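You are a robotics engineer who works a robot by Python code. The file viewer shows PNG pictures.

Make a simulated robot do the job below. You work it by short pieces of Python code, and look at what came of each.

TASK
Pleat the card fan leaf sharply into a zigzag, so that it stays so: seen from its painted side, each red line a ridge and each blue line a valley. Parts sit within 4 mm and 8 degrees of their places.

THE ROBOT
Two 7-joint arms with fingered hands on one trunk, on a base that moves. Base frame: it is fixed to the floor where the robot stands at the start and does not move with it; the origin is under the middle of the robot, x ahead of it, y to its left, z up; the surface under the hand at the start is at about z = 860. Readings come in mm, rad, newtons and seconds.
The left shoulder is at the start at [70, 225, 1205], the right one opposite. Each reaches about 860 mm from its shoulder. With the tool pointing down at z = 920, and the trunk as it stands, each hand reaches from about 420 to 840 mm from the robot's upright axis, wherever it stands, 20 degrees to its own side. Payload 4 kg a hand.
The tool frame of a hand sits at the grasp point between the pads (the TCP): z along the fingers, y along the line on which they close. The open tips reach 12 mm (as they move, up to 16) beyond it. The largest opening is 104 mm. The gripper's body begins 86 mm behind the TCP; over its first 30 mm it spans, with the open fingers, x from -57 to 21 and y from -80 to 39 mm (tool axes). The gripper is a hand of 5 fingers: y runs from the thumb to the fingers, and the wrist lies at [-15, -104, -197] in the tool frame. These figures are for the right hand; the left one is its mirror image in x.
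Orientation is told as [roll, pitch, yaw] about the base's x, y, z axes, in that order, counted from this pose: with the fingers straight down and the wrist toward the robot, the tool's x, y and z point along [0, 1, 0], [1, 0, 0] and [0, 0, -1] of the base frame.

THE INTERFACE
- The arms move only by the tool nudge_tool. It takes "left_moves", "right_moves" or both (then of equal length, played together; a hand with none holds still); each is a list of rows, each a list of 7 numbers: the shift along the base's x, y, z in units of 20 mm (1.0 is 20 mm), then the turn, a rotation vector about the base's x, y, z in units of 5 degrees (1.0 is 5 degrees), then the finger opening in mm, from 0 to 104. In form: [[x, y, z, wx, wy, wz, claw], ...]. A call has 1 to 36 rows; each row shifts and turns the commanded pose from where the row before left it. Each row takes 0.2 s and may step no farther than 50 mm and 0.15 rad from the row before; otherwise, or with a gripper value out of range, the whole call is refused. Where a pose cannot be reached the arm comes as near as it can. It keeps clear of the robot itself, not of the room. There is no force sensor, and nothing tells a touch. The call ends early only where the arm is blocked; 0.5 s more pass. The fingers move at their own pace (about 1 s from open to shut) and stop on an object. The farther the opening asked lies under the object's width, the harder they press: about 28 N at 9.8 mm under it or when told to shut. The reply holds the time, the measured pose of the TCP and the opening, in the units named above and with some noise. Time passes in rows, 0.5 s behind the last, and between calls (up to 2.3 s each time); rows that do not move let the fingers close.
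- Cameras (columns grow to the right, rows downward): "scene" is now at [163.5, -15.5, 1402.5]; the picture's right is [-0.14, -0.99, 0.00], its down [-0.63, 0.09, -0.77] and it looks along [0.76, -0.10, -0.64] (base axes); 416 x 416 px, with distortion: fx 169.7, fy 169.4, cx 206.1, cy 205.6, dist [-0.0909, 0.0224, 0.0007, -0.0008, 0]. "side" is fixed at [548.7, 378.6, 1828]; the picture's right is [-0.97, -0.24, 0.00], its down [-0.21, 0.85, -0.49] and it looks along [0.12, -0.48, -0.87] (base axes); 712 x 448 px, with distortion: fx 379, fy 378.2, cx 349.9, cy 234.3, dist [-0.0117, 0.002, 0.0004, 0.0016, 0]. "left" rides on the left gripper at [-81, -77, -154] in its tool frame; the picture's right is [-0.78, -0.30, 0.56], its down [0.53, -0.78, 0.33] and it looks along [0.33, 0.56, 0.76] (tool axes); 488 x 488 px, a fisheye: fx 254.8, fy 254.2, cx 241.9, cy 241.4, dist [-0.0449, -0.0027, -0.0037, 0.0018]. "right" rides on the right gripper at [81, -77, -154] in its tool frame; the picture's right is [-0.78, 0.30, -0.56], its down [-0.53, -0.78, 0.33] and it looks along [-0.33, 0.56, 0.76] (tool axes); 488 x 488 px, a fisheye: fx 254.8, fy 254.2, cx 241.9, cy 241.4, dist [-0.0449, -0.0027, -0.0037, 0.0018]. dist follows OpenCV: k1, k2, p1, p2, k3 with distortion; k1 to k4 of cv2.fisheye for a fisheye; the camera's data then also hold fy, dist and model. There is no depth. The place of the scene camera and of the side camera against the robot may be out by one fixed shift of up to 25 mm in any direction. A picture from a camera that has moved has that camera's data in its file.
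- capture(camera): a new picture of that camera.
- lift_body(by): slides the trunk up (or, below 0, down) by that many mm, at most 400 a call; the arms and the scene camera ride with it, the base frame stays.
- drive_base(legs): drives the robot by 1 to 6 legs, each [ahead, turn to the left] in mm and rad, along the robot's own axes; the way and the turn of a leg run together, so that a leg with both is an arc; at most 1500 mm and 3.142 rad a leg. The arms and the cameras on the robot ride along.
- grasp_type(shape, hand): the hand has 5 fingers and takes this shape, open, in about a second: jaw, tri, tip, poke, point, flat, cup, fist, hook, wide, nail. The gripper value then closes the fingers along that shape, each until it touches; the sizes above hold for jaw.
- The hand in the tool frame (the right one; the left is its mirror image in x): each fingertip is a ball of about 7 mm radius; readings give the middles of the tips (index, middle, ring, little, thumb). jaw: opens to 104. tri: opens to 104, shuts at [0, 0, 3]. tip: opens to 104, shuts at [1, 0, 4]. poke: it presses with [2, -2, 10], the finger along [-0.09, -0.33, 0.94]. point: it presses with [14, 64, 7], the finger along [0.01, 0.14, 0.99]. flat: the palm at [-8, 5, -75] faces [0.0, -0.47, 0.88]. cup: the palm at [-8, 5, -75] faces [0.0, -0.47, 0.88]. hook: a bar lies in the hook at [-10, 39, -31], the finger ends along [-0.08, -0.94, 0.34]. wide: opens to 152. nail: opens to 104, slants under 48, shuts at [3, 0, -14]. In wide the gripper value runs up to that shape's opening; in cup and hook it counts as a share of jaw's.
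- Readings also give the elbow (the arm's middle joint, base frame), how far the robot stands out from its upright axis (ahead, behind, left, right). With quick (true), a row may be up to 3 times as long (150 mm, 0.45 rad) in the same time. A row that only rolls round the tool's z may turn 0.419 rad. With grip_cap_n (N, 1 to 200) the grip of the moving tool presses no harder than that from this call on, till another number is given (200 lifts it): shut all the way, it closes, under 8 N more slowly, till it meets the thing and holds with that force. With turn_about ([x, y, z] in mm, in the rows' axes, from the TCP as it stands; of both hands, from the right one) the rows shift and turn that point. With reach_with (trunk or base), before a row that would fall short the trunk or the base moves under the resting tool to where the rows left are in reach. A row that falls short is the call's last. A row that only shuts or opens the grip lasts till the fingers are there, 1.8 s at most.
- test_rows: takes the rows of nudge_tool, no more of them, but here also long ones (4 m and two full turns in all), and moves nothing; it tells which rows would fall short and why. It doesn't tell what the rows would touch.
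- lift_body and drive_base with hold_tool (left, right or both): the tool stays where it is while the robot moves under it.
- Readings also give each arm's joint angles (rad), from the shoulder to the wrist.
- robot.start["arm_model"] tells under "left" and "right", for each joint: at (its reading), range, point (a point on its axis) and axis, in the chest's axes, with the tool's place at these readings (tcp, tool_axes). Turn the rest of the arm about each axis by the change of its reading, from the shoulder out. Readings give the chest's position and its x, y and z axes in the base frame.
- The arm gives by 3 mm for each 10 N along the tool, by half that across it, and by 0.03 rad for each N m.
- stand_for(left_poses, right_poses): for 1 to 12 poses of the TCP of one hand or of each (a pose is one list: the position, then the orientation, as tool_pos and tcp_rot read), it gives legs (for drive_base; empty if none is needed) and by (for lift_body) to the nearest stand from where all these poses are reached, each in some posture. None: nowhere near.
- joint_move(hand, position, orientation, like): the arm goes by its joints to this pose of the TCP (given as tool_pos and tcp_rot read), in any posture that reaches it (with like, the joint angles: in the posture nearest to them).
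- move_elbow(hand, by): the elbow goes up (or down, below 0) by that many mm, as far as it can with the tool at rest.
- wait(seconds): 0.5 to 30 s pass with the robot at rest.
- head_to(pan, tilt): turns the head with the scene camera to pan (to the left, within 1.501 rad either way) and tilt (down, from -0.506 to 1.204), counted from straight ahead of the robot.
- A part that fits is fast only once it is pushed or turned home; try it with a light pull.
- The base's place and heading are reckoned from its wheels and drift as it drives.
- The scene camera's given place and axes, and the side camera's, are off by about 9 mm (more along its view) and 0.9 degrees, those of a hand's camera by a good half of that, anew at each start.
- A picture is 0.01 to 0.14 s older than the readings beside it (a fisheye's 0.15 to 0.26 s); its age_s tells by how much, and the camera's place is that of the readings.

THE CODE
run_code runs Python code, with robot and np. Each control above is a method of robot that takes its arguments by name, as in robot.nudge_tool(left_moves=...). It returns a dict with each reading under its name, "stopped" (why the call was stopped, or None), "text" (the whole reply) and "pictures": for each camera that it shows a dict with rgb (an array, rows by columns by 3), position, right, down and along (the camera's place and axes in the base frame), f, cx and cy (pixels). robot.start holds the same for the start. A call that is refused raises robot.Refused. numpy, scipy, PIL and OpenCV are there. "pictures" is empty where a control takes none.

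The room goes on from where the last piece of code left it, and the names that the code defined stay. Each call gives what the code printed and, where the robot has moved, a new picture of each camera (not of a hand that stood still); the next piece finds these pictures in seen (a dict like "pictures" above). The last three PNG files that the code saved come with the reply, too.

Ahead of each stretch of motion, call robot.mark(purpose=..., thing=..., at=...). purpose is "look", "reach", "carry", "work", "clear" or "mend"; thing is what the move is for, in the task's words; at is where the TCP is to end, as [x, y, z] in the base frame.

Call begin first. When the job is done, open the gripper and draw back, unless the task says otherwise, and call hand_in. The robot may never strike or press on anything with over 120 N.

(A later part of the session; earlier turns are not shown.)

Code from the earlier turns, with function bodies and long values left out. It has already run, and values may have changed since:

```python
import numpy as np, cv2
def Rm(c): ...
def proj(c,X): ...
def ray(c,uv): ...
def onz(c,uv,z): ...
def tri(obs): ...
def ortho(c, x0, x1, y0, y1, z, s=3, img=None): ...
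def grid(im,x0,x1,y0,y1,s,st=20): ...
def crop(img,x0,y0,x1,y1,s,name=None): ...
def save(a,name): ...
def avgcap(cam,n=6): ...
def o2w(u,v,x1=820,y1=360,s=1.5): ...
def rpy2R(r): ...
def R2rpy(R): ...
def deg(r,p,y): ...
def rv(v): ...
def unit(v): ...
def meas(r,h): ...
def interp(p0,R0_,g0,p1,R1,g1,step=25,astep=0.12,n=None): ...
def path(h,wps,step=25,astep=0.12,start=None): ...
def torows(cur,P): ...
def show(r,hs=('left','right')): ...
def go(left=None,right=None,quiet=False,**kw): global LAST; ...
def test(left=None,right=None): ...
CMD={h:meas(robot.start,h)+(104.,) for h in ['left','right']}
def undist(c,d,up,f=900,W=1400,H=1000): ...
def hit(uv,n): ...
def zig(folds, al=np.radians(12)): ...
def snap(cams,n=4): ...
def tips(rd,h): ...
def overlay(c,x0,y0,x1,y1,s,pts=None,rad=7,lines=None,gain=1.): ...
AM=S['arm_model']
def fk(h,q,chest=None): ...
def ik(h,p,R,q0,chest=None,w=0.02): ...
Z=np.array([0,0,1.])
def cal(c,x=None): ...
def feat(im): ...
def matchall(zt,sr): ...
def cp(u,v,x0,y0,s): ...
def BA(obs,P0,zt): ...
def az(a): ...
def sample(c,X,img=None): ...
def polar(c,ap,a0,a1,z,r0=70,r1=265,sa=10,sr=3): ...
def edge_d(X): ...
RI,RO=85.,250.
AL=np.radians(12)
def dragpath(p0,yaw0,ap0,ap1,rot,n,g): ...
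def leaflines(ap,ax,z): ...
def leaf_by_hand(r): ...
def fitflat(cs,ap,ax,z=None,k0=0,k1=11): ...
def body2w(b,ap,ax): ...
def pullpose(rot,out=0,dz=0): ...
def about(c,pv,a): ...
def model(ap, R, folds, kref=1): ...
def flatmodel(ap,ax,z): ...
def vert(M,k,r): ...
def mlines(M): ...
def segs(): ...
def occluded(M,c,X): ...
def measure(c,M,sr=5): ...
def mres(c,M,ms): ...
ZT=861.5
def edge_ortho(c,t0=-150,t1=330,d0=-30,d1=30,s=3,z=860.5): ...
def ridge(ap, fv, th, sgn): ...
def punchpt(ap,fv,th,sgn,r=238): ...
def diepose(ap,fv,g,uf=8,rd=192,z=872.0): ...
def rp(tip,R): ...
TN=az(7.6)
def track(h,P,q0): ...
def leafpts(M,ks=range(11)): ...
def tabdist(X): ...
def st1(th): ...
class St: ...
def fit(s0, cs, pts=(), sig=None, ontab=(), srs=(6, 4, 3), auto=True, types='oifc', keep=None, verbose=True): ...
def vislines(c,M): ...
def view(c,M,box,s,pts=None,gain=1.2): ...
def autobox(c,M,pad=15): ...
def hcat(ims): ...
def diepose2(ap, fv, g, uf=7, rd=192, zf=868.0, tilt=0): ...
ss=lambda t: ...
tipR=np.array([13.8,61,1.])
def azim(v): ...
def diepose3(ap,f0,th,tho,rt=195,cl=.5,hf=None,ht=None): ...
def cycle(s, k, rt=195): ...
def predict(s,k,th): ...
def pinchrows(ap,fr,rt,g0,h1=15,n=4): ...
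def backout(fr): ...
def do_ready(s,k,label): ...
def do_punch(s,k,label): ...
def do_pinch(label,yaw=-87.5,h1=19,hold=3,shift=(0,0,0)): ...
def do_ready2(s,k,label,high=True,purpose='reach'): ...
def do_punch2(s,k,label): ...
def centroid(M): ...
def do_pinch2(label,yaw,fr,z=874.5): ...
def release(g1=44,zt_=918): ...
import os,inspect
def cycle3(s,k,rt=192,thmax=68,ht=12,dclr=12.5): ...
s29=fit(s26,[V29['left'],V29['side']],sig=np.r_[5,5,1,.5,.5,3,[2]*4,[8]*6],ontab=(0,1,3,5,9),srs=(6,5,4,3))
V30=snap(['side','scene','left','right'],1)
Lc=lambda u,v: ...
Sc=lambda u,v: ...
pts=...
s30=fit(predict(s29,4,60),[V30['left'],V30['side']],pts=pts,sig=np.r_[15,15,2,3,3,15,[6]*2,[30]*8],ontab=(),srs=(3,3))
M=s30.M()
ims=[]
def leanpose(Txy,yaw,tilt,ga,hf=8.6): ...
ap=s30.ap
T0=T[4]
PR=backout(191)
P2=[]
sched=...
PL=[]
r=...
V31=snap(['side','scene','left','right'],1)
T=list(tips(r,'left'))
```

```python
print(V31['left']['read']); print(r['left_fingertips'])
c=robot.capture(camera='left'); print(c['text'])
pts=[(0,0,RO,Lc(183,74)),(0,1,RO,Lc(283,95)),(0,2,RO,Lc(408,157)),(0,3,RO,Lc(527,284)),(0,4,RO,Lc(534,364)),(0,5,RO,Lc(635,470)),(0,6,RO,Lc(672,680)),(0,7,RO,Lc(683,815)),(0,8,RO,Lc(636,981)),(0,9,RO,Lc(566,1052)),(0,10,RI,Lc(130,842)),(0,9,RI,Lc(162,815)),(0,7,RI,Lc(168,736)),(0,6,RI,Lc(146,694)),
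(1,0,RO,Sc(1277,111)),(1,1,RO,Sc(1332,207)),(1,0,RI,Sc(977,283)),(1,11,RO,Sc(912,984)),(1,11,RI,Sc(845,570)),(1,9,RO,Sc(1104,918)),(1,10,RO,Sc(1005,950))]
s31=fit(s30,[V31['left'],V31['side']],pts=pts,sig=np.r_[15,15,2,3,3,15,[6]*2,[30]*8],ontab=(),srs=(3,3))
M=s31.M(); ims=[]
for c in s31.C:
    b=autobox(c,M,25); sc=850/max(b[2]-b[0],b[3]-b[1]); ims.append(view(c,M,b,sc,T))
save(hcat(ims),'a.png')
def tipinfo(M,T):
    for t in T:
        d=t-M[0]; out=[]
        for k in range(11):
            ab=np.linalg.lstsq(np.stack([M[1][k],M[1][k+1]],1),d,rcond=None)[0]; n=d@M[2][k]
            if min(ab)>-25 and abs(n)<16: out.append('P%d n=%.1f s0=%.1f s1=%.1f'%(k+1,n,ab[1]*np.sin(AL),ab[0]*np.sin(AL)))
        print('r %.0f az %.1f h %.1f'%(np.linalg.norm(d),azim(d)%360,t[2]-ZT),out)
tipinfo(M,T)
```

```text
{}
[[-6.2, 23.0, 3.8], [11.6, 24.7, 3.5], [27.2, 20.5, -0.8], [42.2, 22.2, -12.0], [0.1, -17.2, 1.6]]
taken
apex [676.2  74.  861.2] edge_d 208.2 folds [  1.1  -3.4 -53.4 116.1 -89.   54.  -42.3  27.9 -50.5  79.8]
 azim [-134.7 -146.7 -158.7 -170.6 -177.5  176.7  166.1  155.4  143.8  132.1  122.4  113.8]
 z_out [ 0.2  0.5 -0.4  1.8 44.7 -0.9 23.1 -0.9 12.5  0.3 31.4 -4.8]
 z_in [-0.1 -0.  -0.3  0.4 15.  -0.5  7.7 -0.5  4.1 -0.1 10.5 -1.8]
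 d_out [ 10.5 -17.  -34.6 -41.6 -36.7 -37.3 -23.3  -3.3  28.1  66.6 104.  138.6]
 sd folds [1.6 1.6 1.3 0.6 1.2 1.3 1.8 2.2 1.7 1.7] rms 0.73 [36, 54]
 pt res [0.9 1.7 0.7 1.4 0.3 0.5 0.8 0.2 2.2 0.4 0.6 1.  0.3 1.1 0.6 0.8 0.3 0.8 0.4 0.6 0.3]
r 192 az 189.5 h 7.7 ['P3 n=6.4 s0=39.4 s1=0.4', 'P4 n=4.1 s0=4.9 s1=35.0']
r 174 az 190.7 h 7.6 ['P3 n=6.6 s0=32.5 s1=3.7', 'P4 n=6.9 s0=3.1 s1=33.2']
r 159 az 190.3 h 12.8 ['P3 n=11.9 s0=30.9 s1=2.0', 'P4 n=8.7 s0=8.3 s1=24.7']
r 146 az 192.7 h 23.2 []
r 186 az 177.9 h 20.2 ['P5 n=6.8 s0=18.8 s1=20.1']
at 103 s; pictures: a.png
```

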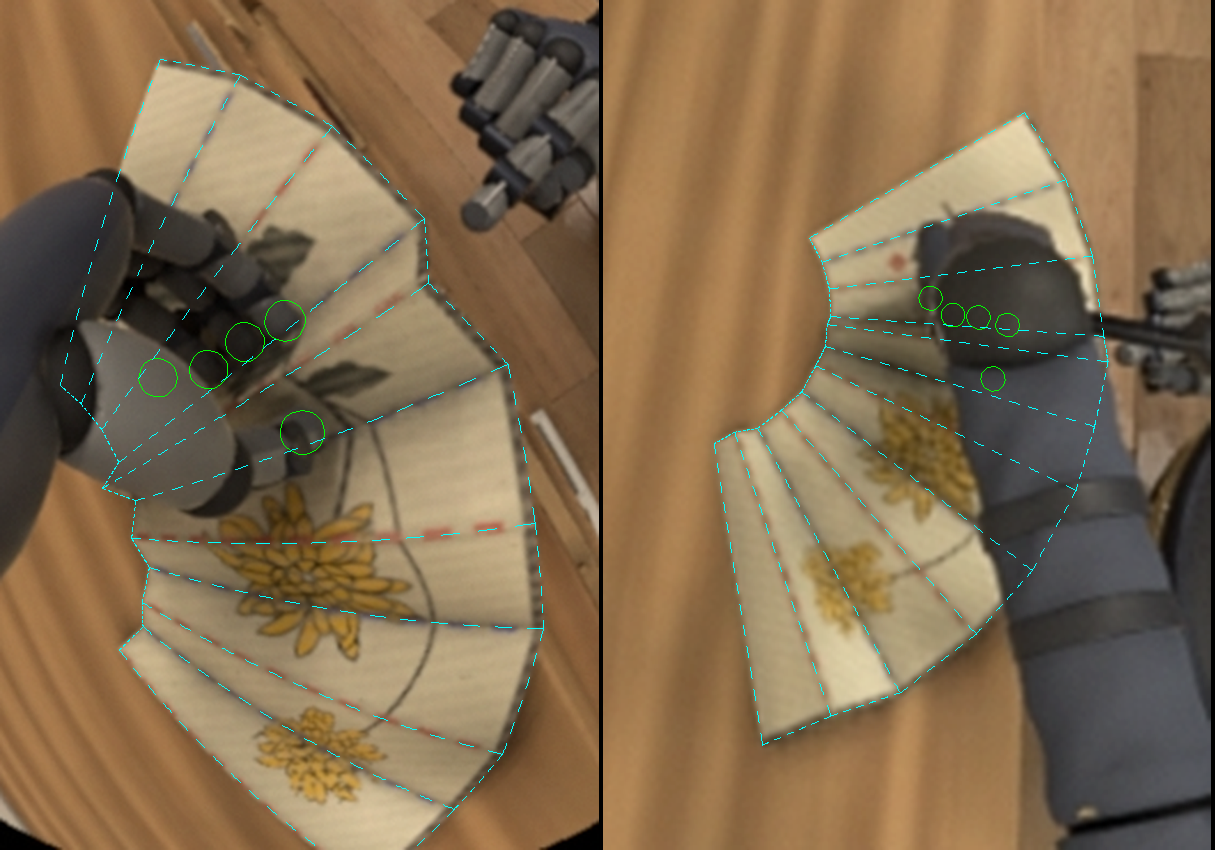

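```python
import re
SS=sorted([k for k,v in globals().items() if isinstance(v,St) and re.match(r's\d',k)],key=lambda k:int(re.findall(r'\d+',k)[0]))
for k in SS:
    s=globals()[k]; M=s.M(); print(k,'fo',np.round(s.fo).astype(int),'z',np.round(s.ap[2]+M[1][:,2]*RO-ZT).astype(int),'apz',round(s.ap[2]-ZT,1))
print(sorted(os.listdir('.')))
```

```text
s10 fo [  0   0   0   0   0   0   1   2 -57  97] z [ 0  0  0  0  0  0  1  1 -1 -3 39  3] apz 0.0
s11 fo [  0   1   1   0   0   1   1   1 -58 125] z [-2 -1  0  0  0  0  0  0 -1 -3 41 -7] apz 7.7
s12 fo [  0   0   0   0  -1   0  -2  -3 -65 171] z [-1 -1  0  0 -1 -1  0  0  1  6 54  4] apz -0.6
s13 fo [  0   0   0   0  -1   2   0  -2 -86 170] z [-1 -1 -1 -2 -2 -2 -1 -1 -2  0 52  0] apz 0.2
s14 fo [ -1  -1   1   0   0   0  -1  -1 -46 102] z [ 0 -1 -1  0  0  0  0  0  0  2 40 -3] apz 0.1
s15 fo [ -1  -1   1   0   0   0   1  -1 -47  98] z [ 0 -1 -1 -1 -1 -1 -1 -1 -1  0 38 -3] apz 0.1
s16 fo [  0  -1   1   0   0  -5 -56 114 -82  59] z [ 0 -1 -1  0 -1 -1 -2  2 47  4 27 -1] apz -0.4
s17 fo [   0   -1    0    1    2  -10  -78  172 -107   50] z [ 0 -1 -1  0  0  0 -2  5 57  5 24 -2] apz 0.5
s18 fo [  0  -1   0   0   0  -4 -46  84 -64  77] z [ 0 -1 -2 -1 -1  0  0  4 44 14 38 -3] apz 0.9
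s19 fo [  0  -1   0   1   1  -3 -48  79 -64  77] z [ 0 -1 -1 -1  0 -1 -2 -1 39 12 40  2] apz 0.9
s20 fo [ -1   0   0  -2 -55 109 -68  38 -66  78] z [ 0  0  0  0  1  3 47  5 18 -3 31  0] apz 0.0
s21 fo [  0  -1   0   1 -16  32 -45  46 -59  82] z [ 0 -1 -1 -1 -1 -2 12 -3 21  4 36  0] apz 0.4
s22 fo [  0   0   0   1 -20  35 -44  46 -58  82] z [ 0  0 -1 -1 -1 -2 15  0 24  5 37  0] apz 0.3
s23 fo [  0   0   1  -9 -53 120 -68  15 -49  84] z [ 0  0  0 -1 -2  5 50  5 11  3 37  0] apz -0.2
s25 fo [  0   1   0  -5 -90 170 -74  -1 -55  80] z [ 0 -1 -1 -2 -3  0 52  2  0 -1 41 17] apz 0.3
s26 fo [  0   0   0  -4 -51  97 -47  17 -55  79] z [ 1  0 -1 -2 -3  0 43  7  9 -3 31 -2] apz 0.5
s29 fo [  0  -1   2  -4 -54  96 -45  15 -52  78] z [ 1  0 -1  0 -2  0 43  9 12  0 33 -1] apz 0.2
s30 fo [  0  -5 -52 112 -86  59 -44  25 -54  80] z [ 0  0  0  3 46  2 27 -1 10 -2 31 -2] apz 0.8
s31 fo [  1  -3 -53 116 -89  54 -42  28 -50  80] z [ 0  0  0  2 45 -1 23 -1 12  0 31 -5] apz -0.3
['.link', '.mark', '.new', '.shown', 'a.png', 'b.png', 'c.png', 'lib.py', 'lib2.py', 'lib3.py', 'lib4.py', 'now.json', 'pics', 'printed.txt']
at 103 s; pictures: none, as the robot has not moved
```

```python
ap=np.r_[s31.ap[:2],0]; off=np.array([.8,1.5,0])
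RPk=rv([0,0,np.radians(-5)])@deg(0,-88,0)
t1=punchpt(ap,176.7,27,-1,240); t2=punchpt(ap,177.2,35,-1,237); t3=punchpt(ap,177.5,42,-1,236)
t0=t1-TN*14; t0[2]=846
print(np.round([t0,t1,t2,t3],1),edge_d(np.array([t0,t1,t2,t3])))
PR=path('right',[rp(t0+off,RPk)+(5,),rp(t1-Z*3-TN*3+off,RPk)+(2,),rp(t2+off,RPk)+(1,),rp(t3+off,RPk)+(1,)])
c0=CMD['left']; PL=[c0]*7
def lp(azi,r_,z,tilt,g,yaw=None): return (np.r_[ap[:2],z]+az(azi)*r_,rv([0,0,np.radians(azi-270 if yaw is None else yaw)])@deg(0,tilt,0),g)
print(azim(c0[0]-ap)%360,np.linalg.norm((c0[0]-ap)[:2]),c0[0][2])
PL+=[lp(182.3,184.5,877.5,11,0),lp(181.8,184.5,876.3,7,0),lp(181.2,184.5,875.2,4,0),lp(180.5,184.5,875,3,0),lp(179.8,184.5,875,3,0),lp(179.1,184.5,875,3,0),lp(178.5,184.5,875,3,0)]
PL+=[PL[-1]]*2
t=test(left=PL,right=PR); print(t[:200]); assert t.startswith('every')
robot.mark(purpose='work',thing='card fan leaf: prop the third ridge and pinch the fourth sharp',at=list(PL[-1][0]))
r=go(left=PL,right=PR); print(r['time_s'],r['left_fingertips'])
V32=snap(['side','scene','left','right'],1)
T=list(tips(r,'left'))+[tips(r,'right')[0]]; print(np.round(T,1))
save(hcat([crop(V32['left']['rgb'],120,120,360,488,3),crop(V32['side']['rgb'],320,240,440,420,6)]),'a.png')
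save(hcat([crop(V32['right']['rgb'],120,100,380,300,4),crop(V32['scene']['rgb'],70,180,230,290,6)])*1.4,'b.png')
```

```text
[[429.8 130.2 846. ]
 [443.6 132.1 875.8]
 [445.6 125.9 880.7]
 [445.8 120.8 884.4]] [-28.60957274 -14.60957274 -13.50430106 -13.94630299]
182.74239014545498 184.5502101615205 877.5822133389875
every row is in reach
left fingertips at the last pose, as now bent (base frame): [[485.0, 55.0, 870.0], [502.0, 54.0, 870.0], [518.0, 56.0, 873.0], [533.0, 54.0, 885.0], [492.0, 95.0, 873.0]]
right f
left pos [490.1  76.7 875. ] rpy [  0.1   2.9 -91.5] grip 22.3 err [-1.7 -2.1  0. ] [-0.1 -0.1 -0. ] q [ 1.44  0.71 -1.45  1.75  1.82 -1.13 -0.64]
right pos [440.4 108.5 824.8] rpy [ -1.8 -88.1  -3. ] grip 95.9 err [-1.9 -0.3  1.3] [-0.1 -0.1  0.2] q [ 0.4  -0.04 -1.52  1.35 -1.78 -1.63  1.71]
107.1 [[-6.3, 18.0, 3.7], [11.4, 19.9, 2.8], [27.3, 16.4, -0.2], [42.9, 19.0, -12.5], [0.7, -8.4, -0.1]]
[[483.3  59.1 870.4]
 [501.   56.7 871.2]
 [517.   59.6 874.4]
 [532.5  56.  886.6]
 [491.   85.1 875.5]
 [443.2 121.2 886.3]]
at 108 s; pictures: scene, right, left, side, a.png
```

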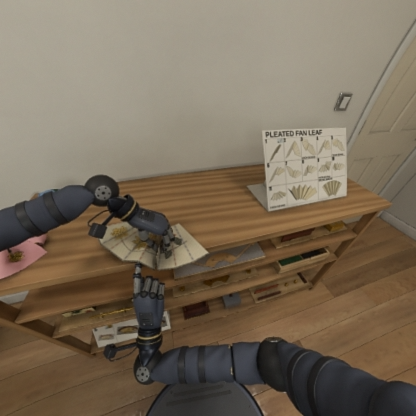

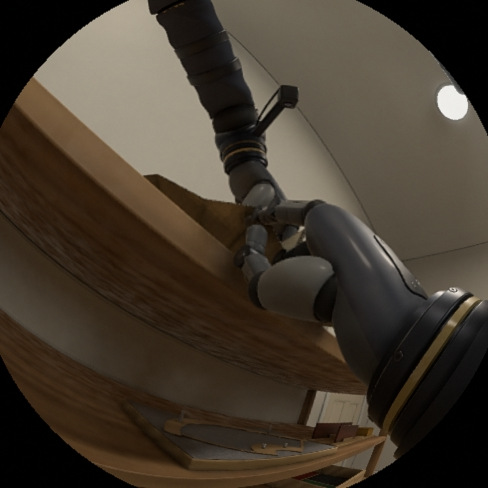

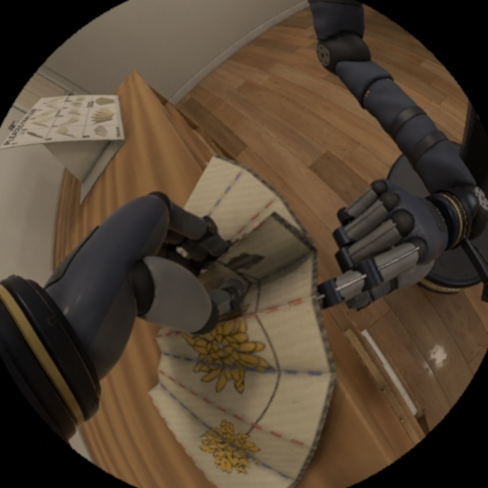

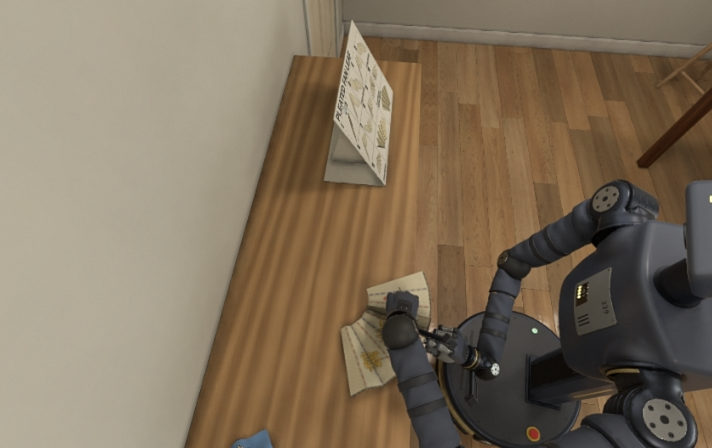

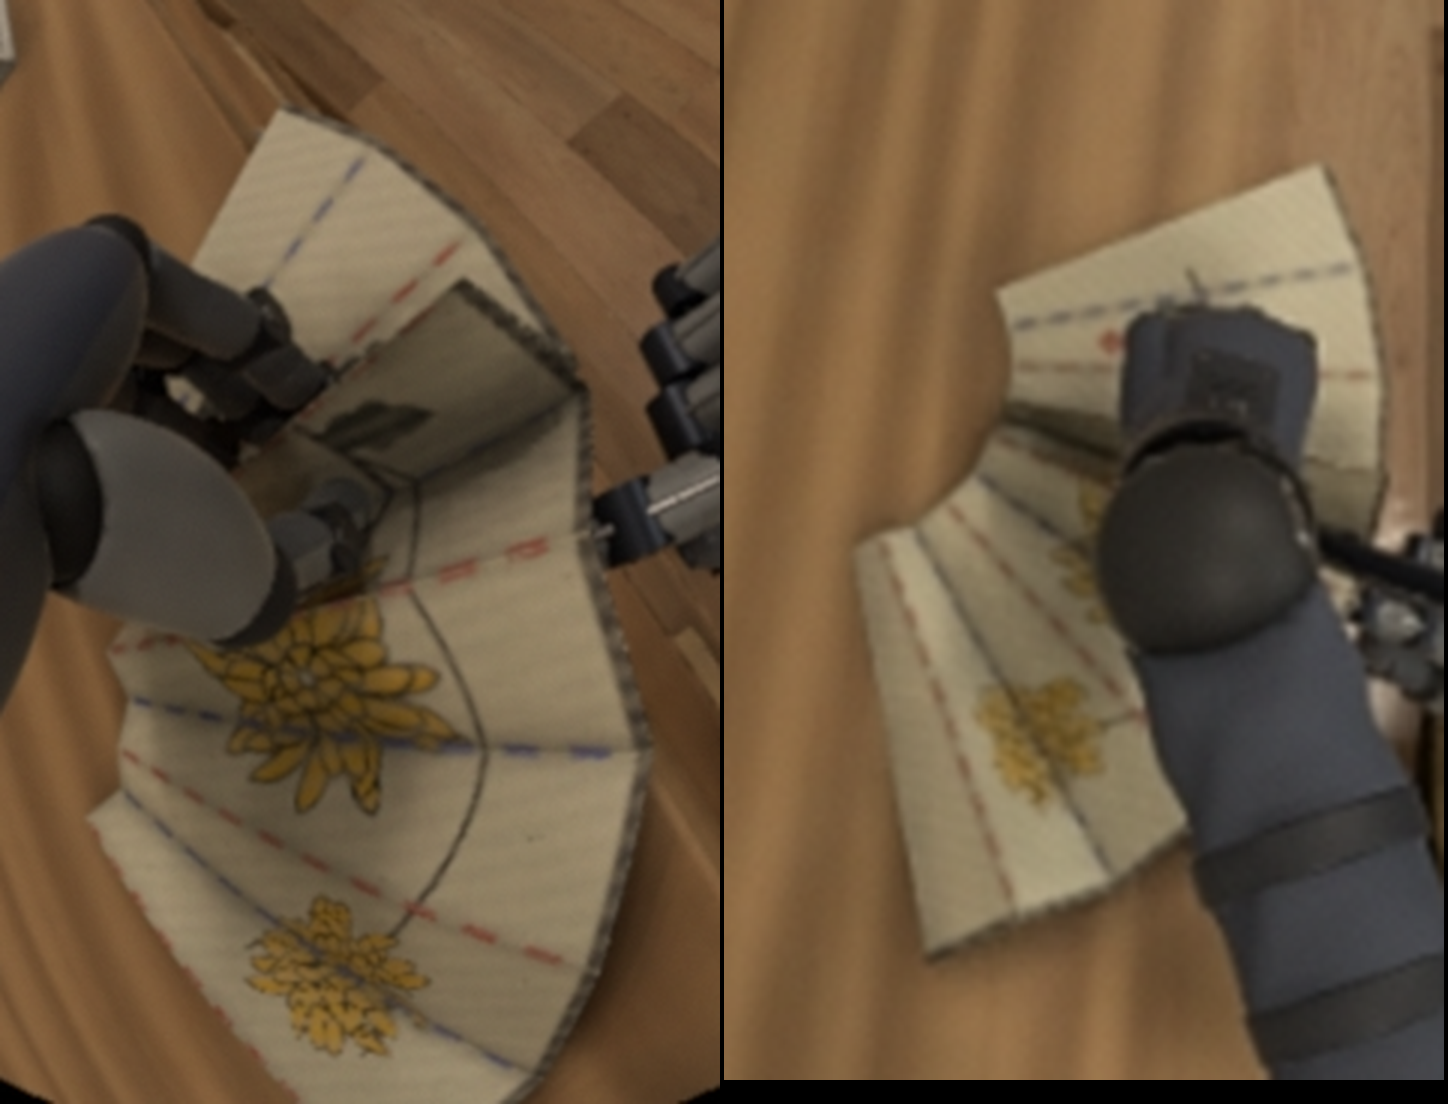

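```python
pts=[(0,0,RO,Lc(283,105)),(0,1,RO,Lc(378,143)),(0,2,RO,Lc(482,222)),(0,4,RO,Lc(465,279)),(0,5,RO,Lc(590,388)),(0,6,RO,Lc(595,532)),(0,7,RO,Lc(653,751)),(0,8,RO,Lc(600,975)),(0,9,RO,Lc(540,1078)),(0,10,RI,Lc(89,819)),(0,9,RI,Lc(121,789)),(0,7,RI,Lc(128,700)),(0,6,RI,Lc(107,652)),
(1,0,RO,Sc(1325,163)),(1,1,RO,Sc(1368,265)),(1,2,RO,Sc(1388,376)),(1,0,RI,Sc(996,290)),(1,11,RO,Sc(928,966)),(1,11,RI,Sc(851,548)),(1,9,RO,Sc(1118,888)),(1,10,RO,Sc(1017,920))]
g=St(s31.ap,rv([0,0,np.radians(-10)])@s31.R,[0,-3,-80,160,-120,80,-45,20,-52,80])
s32=fit(g,[V32['left'],V32['side']],pts=pts,sig=np.r_[15,15,2,3,3,15,[6]*2,[30]*8],ontab=(),srs=(3,3))
M=s32.M(); ims=[]
for c in s32.C:
    b=autobox(c,M,25); sc=850/max(b[2]-b[0],b[3]-b[1]); ims.append(view(c,M,b,sc,T))
save(hcat(ims),'a.png'); tipinfo(M,T)
c=robot.capture(camera='left'); print(list(c.keys()))
```

```text
apex [674.9  63.3 862.6] edge_d 205.5 folds [   1.1  -21.3  -63.   156.5 -119.6   69.4  -40.3   28.9  -51.9   80.2]
 azim [-144.6 -156.6 -168.5  180.   177.8  175.1  166.2  155.6  143.8  132.4  122.3  114.2]
 z_out [ -4.9  -9.  -13.7   1.3  52.5   1.8  36.8  12.   22.2   5.6  34.   -4.9]
 z_in [-1.  -2.4 -4.   1.1 18.5  1.3 13.2  4.8  8.2  2.6 12.2 -1. ]
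 d_out [-15.5 -34.8 -43.5 -42.3 -35.6 -38.6 -24.8  -6.2  25.8  62.9 102.1 134. ]
 sd folds [1.6 3.2 4.7 2.1 0.7 0.9 1.6 1.7 1.7 1.8] rms 1.03 [29, 44]
 pt res [2.6 1.3 1.  0.2 0.6 0.8 0.6 0.5 1.3 0.9 0.  0.3 0.5 1.1 1.6 2.2 0.4 1.2 0.6 0.9 0.7]
r 192 az 181.3 h 8.9 ['P3 n=8.6 s0=37.9 s1=2.0', 'P4 n=5.6 s0=6.7 s1=33.2']
r 174 az 182.2 h 9.7 ['P3 n=10.1 s0=32.2 s1=4.0', 'P4 n=8.2 s0=7.1 s1=29.2']
r 158 az 181.4 h 12.9 ['P3 n=12.3 s0=32.6 s1=0.3', 'P4 n=5.8 s0=10.8 s1=22.3', 'P5 n=-14.2 s0=18.1 s1=14.9']
r 145 az 183.0 h 25.1 ['P4 n=11.6 s0=22.2 s1=7.9', 'P5 n=-13.8 s0=2.7 s1=27.3']
r 186 az 173.3 h 14.0 ['P5 n=8.6 s0=27.9 s1=10.8', 'P6 n=5.1 s0=12.8 s1=25.9']
r 240 az 166.0 h 24.8 ['P6 n=-8.5 s0=43.6 s1=6.4', 'P7 n=-9.0 s0=5.7 s1=44.3']
['stopped', 'text', 'taken', 'pictures']
at 108 s; pictures: a.png
```

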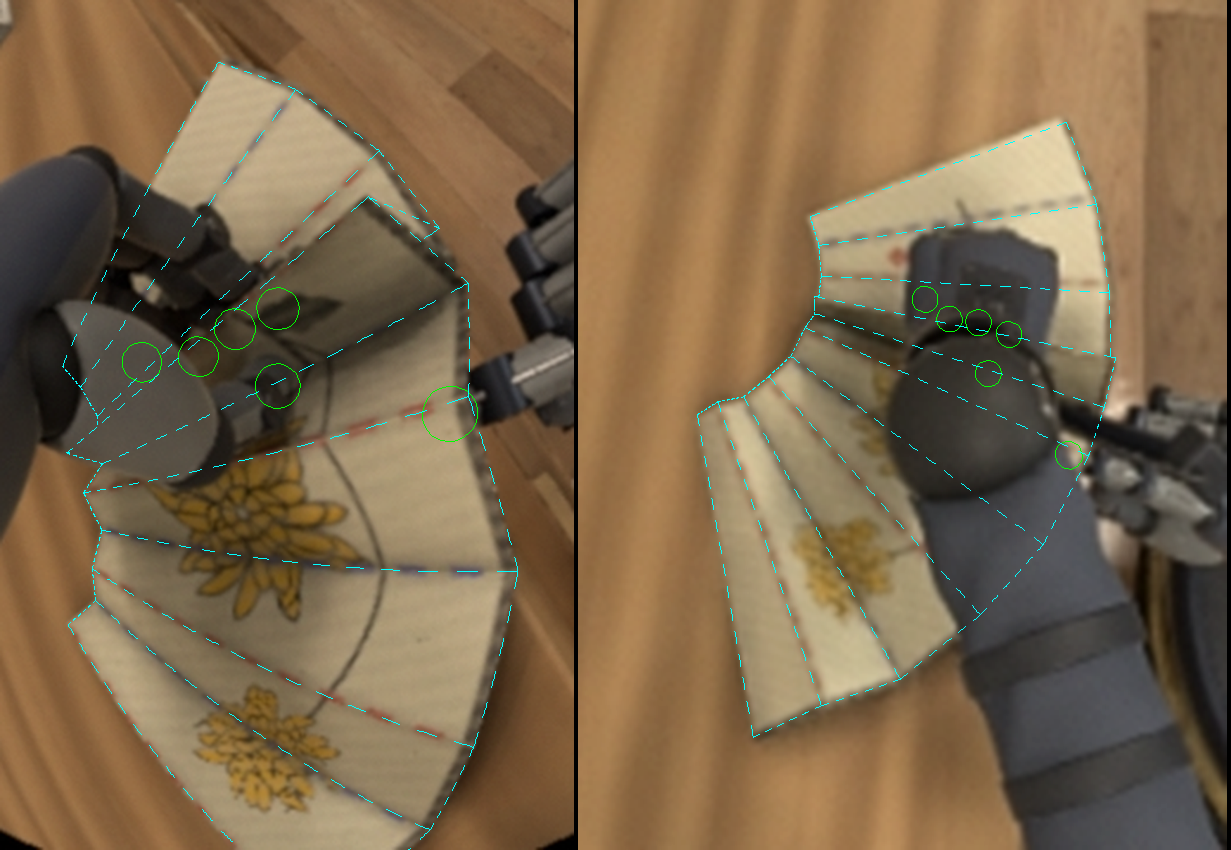

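```python
for i in range(3):
    r=robot.wait(seconds=2); print(r['time_s'],r['left_grip_width'],np.array(r['left_fingertips'])[:,1],np.round(meas(r,'left')[0]-CMD['left'][0],1),np.round(meas(r,'right')[0]-CMD['right'][0],1))
LAST=r
V33=snap(['side','left'],2)
save(hcat([crop(V33['left']['rgb'],120,120,360,488,3),crop(V33['side']['rgb'],320,240,440,420,6)]),'a.png')
```

```text
110.3 9.7 [10.3 12.1 12.7 11.7 -2.4] [-0.5 -1.3 -0.4] [-1.4 -0.1  1.4]
112.3 9.7 [10.8 11.3 11.1 11.7 -2.4] [-0.5 -1.4 -0.3] [-1.5 -0.1  1.5]
114.3 10.3 [11.3 10.6 11.1 11.7 -2.1] [-0.9 -1.8 -0.2] [-0.1 -0.5  1.1]
at 114 s; pictures: scene, right, left, side, a.png
```

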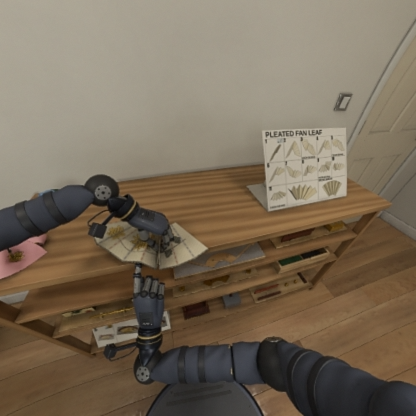

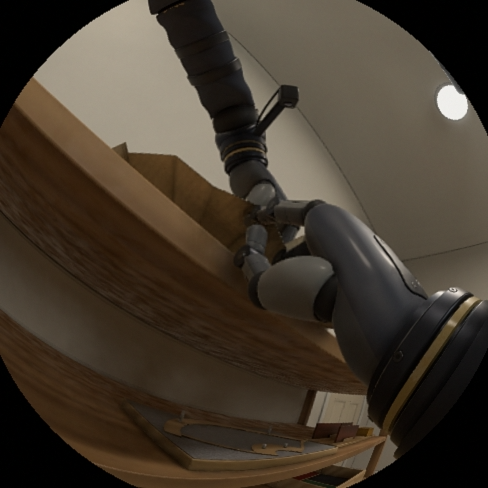

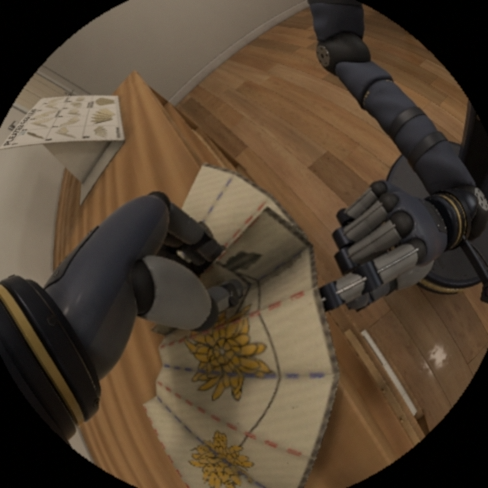

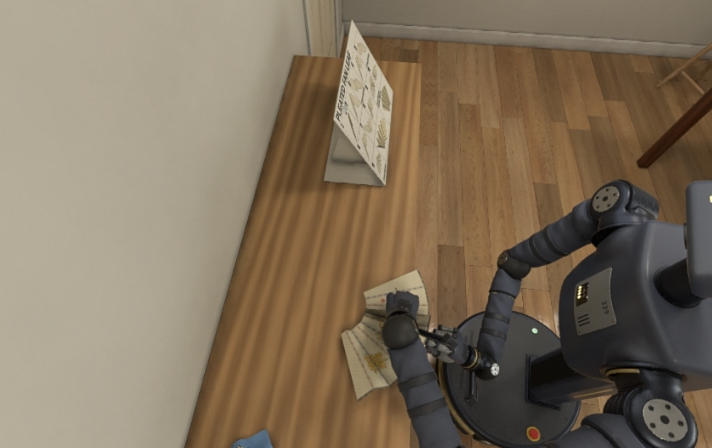

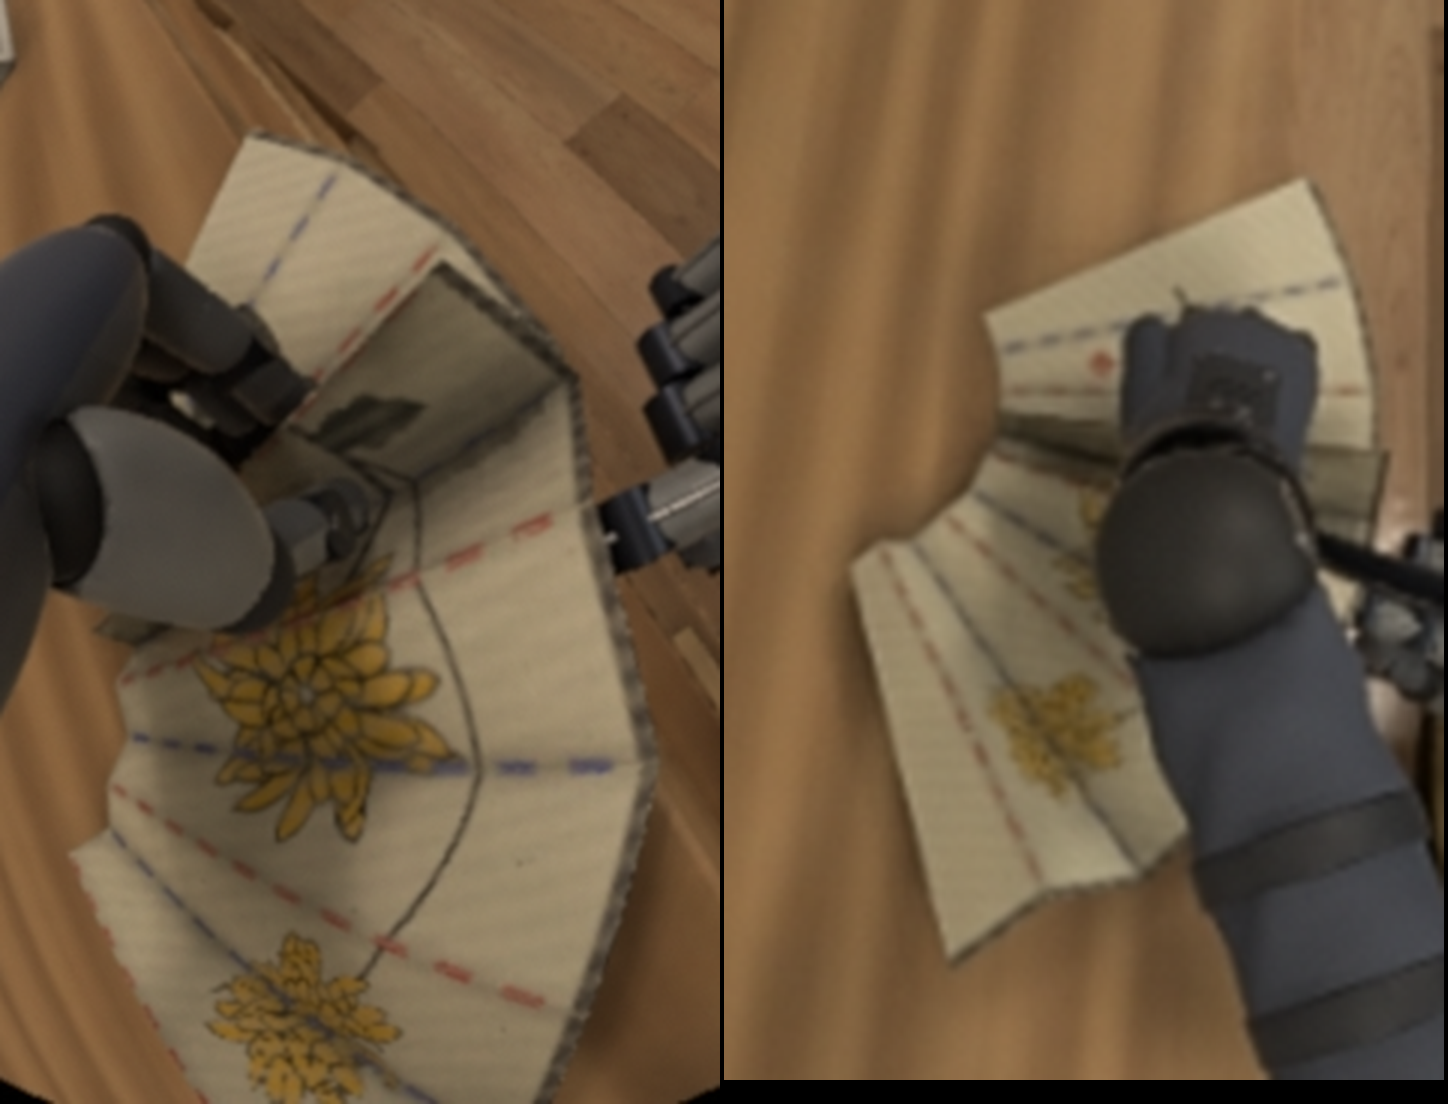

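```python
pts=[(0,0,RO,Lc(250,130)),(0,1,RO,Lc(350,157)),(0,4,RO,Lc(443,261)),(0,5,RO,Lc(580,381)),(0,6,RO,Lc(600,504)),(0,7,RO,Lc(660,765)),(0,8,RO,Lc(597,1019)),(0,10,RI,Lc(69,853)),(0,9,RI,Lc(108,826)),(0,7,RI,Lc(128,736)),(0,6,RI,Lc(117,686)),(0,8,RI,Lc(110,787)),(0,4,RI,Lc(94,631)),
(1,0,RO,Sc(1309,176)),(1,1,RO,Sc(1356,278)),(1,2,RO,Sc(1376,390)),(1,4,RO,Sc(1388,452)),(1,0,RI,Sc(984,314)),(1,11,RO,Sc(952,969)),(1,11,RI,Sc(850,568)),(1,9,RO,Sc(1145,878)),(1,10,RO,Sc(1048,896))]
g=St(s31.ap,rv([0,0,np.radians(-10)])@s31.R,[0,-3,-90,170,-120,70,-45,20,-52,80])
s33=fit(g,[V33['left'],V33['side']],pts=pts,sig=np.r_[15,15,4,3,3,15,[4]*2,[30]*8],ontab=(),srs=(3,3))
M=s33.M(); ims=[]; T=list(tips(r,'left'))+[tips(r,'right')[0]]
for c in s33.C:
    b=autobox(c,M,25); sc=850/max(b[2]-b[0],b[3]-b[1]); ims.append(view(c,M,b,sc,T))
save(hcat(ims),'a.png'); tipinfo(M,T)
save(view(cal(dict(seen['right'],name='right')),M,(80,100,340,300),4,T,gain=1.6),'b.png')
```

```text
apex [676.5  78.8 861.6] edge_d 209.1 folds [  -0.    -2.3  -97.6  171.1 -115.3   49.2  -35.    31.1  -54.5   80.8]
 azim [-142.  -154.  -166.  -178.  -176.3 -179.8  171.3  159.3  148.3  136.2  127.4  117.7]
 z_out [ 1.2 -0.5 -2.2 -1.7 49.8  0.1 35.1 27.6 49.7 42.6 78.2 46.4]
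 z_in [ 0.5 -0.1 -0.7 -0.5 17.   0.1 12.   9.5 17.  14.5 26.6 15.9]
 d_out [ -6.6 -28.1 -39.3 -39.7 -35.3 -38.8 -28.4  -9.6  19.5  55.4  91.2 124.7]
 sd folds [1.7 2.8 2.7 1.1 0.7 1.3 1.8 1.9 1.6 1.9] rms 0.81 [26, 47]
 pt res [0.5 0.6 0.8 2.  1.  0.2 3.  0.7 0.8 0.3 0.6 1.3 1.3 0.5 0.4 0.4 0.3 0.2 0.7 0.7 1.  0.2]
r 188 az 183.9 h 9.2 ['P3 n=10.5 s0=32.8 s1=6.3', 'P4 n=4.8 s0=11.2 s1=28.0', 'P5 n=-9.1 s0=26.9 s1=12.3', 'P6 n=15.0 s0=-2.9 s1=41.8']
r 174 az 184.2 h 11.4 ['P3 n=12.6 s0=29.8 s1=6.5', 'P4 n=4.8 s0=13.4 s1=23.0', 'P5 n=-8.3 s0=22.0 s1=14.4']
r 160 az 184.9 h 13.9 ['P3 n=15.0 s0=25.3 s1=8.0', 'P4 n=5.9 s0=15.9 s1=17.6', 'P5 n=-8.6 s0=16.5 s1=17.0']
r 146 az 186.1 h 24.9 ['P4 n=6.5 s0=27.0 s1=3.4', 'P5 n=-6.9 s0=2.3 s1=28.0']
r 185 az 179.9 h 13.2 ['P4 n=-8.7 s0=13.3 s1=25.4', 'P5 n=4.7 s0=26.4 s1=12.3', 'P6 n=9.1 s0=9.5 s1=29.1']
r 237 az 169.5 h 24.6 ['P6 n=-11.3 s0=48.9 s1=0.4', 'P7 n=-7.7 s0=8.3 s1=41.1']
at 114 s; pictures: a.png, b.png
```

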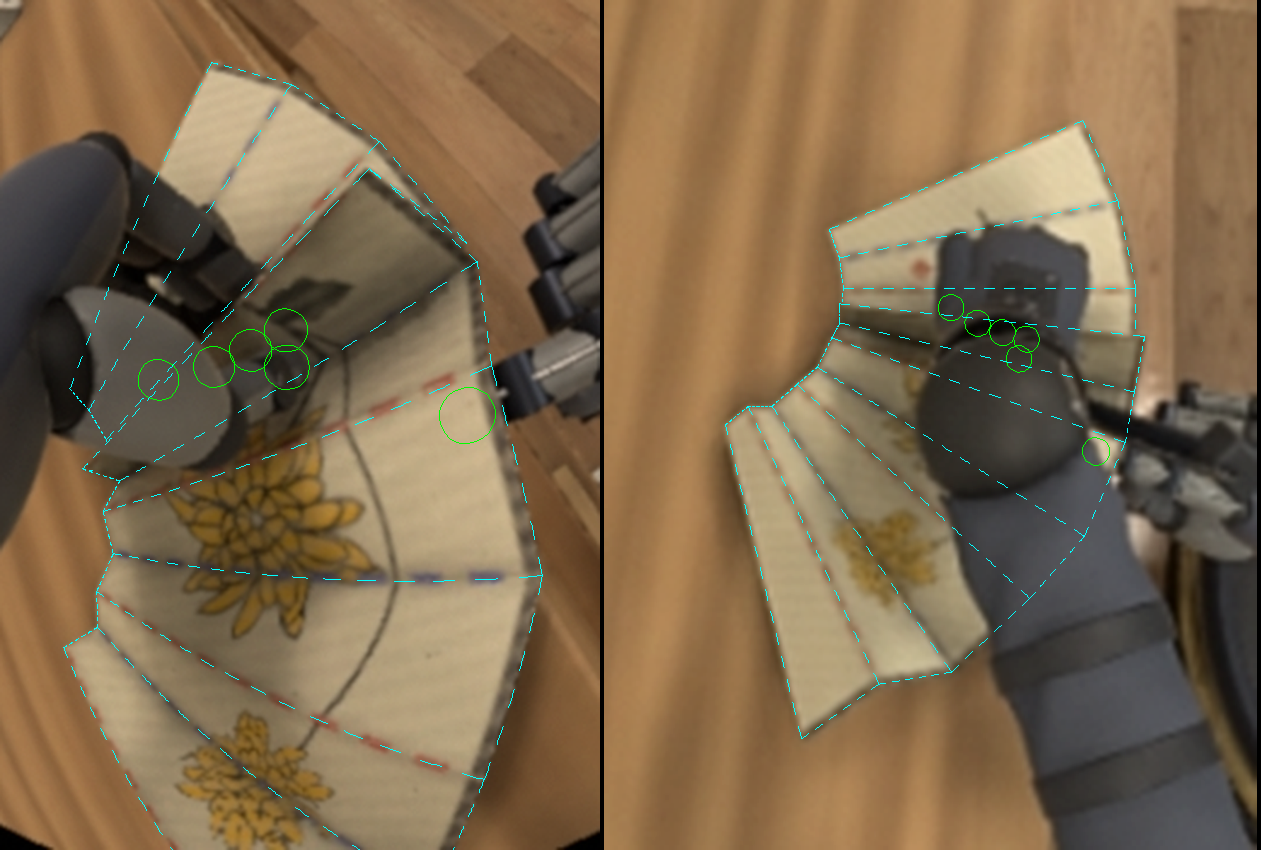

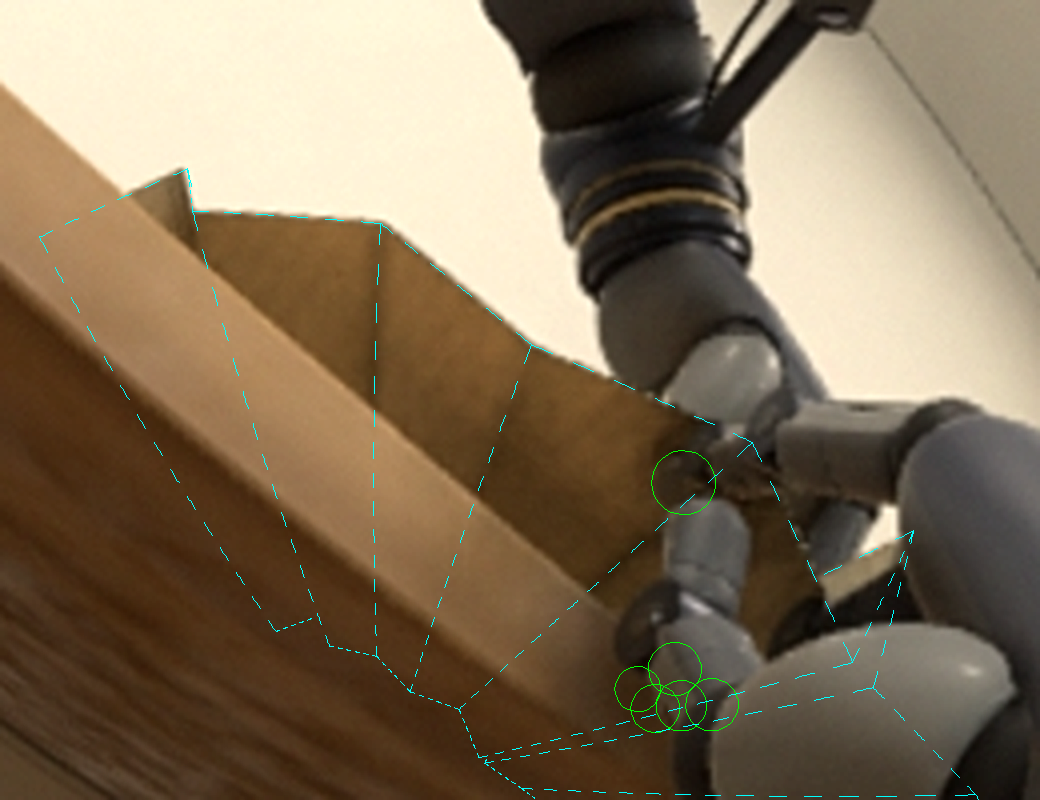

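```python
c0=CMD['left']; yh=az(-91.5+0)  # toward the fingers (horizontal)
yv=c0[1][:,1].copy(); yv[2]=0; yv=unit(yv)
PL=[]
for tilt in [7,11,15,19,22,25]:
    R=rv([0,0,np.radians(-90)])@deg(0,tilt,0); z=ZT+9.0-(R@np.array([0,11,3.7]))[2]
    PL.append((np.r_[c0[0][:2],max(z,875)]+yv*5*(tilt-3)/22,R,0))
cr=CMD['right']; tp=cr[0]+cr[1]@tipR
RPn=rv([0,0,np.radians(12)])@deg(0,-88,0)
PR=path('right',[rp(tp+[0,-5,0],cr[1])+(1,),rp(tp+[0,-7,-3],cr[1])+(2,),rp(tp+[-3,-5,-10],cr[1])+(2,),rp(tp+[-14,-4,-42],cr[1])+(3,),rp([432,35,842],RPn)+(4,)])
t=test(left=PL,right=PR); print(t[:100]); assert t.startswith('every')
robot.mark(purpose='work',thing='card fan leaf: hold the fourth ridge pinched, fold its valley',at=list(PL[-1][0]))
r=go(left=PL,right=PR); print(r['time_s'],r['left_fingertips'])
r=robot.wait(seconds=18); LAST=r; print(r['time_s'],r['left_fingertips'])
V34=snap(['side','left','right'],2)
save(hcat([crop(V34['left']['rgb'],120,120,360,488,3),crop(V34['side']['rgb'],320,240,440,420,6)]),'a.png')
```

```text
every row is in reach
left fingertips at the last pose, as now bent (base frame): [[490.0, 64.0, 870
left pos [491.4  72.5 877.9] rpy [ -0.1  25.1 -90. ] grip 7.9 err [-0.2 -1.3 -0.6] [0.1 0.1 0.1] q [ 1.62  0.49 -1.61  1.67  1.69 -1.35 -0.4 ]
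right pos [430.8  20.  784.3] rpy [ -0.9 -87.7  12.8] grip 0.0 err [-1.  -0.9  3.2] [-0.1  0.3 -0.1] q [ 0.45  0.35 -1.66  1.58 -1.78 -1.55  2.01]
117.4 [[-3.0, 9.8, 3.0], [10.7, 10.2, 1.2], [26.9, 9.1, 0.1], [41.7, 10.9, -12.9], [0.6, -3.1, 1.2]]
135.4 [[-4.6, 9.7, 3.4], [10.3, 9.4, 2.8], [26.9, 6.9, 0.5], [41.7, 10.9, -12.9], [1.3, -4.4, 1.1]]
at 135 s; pictures: scene, right, left, side, a.png
```

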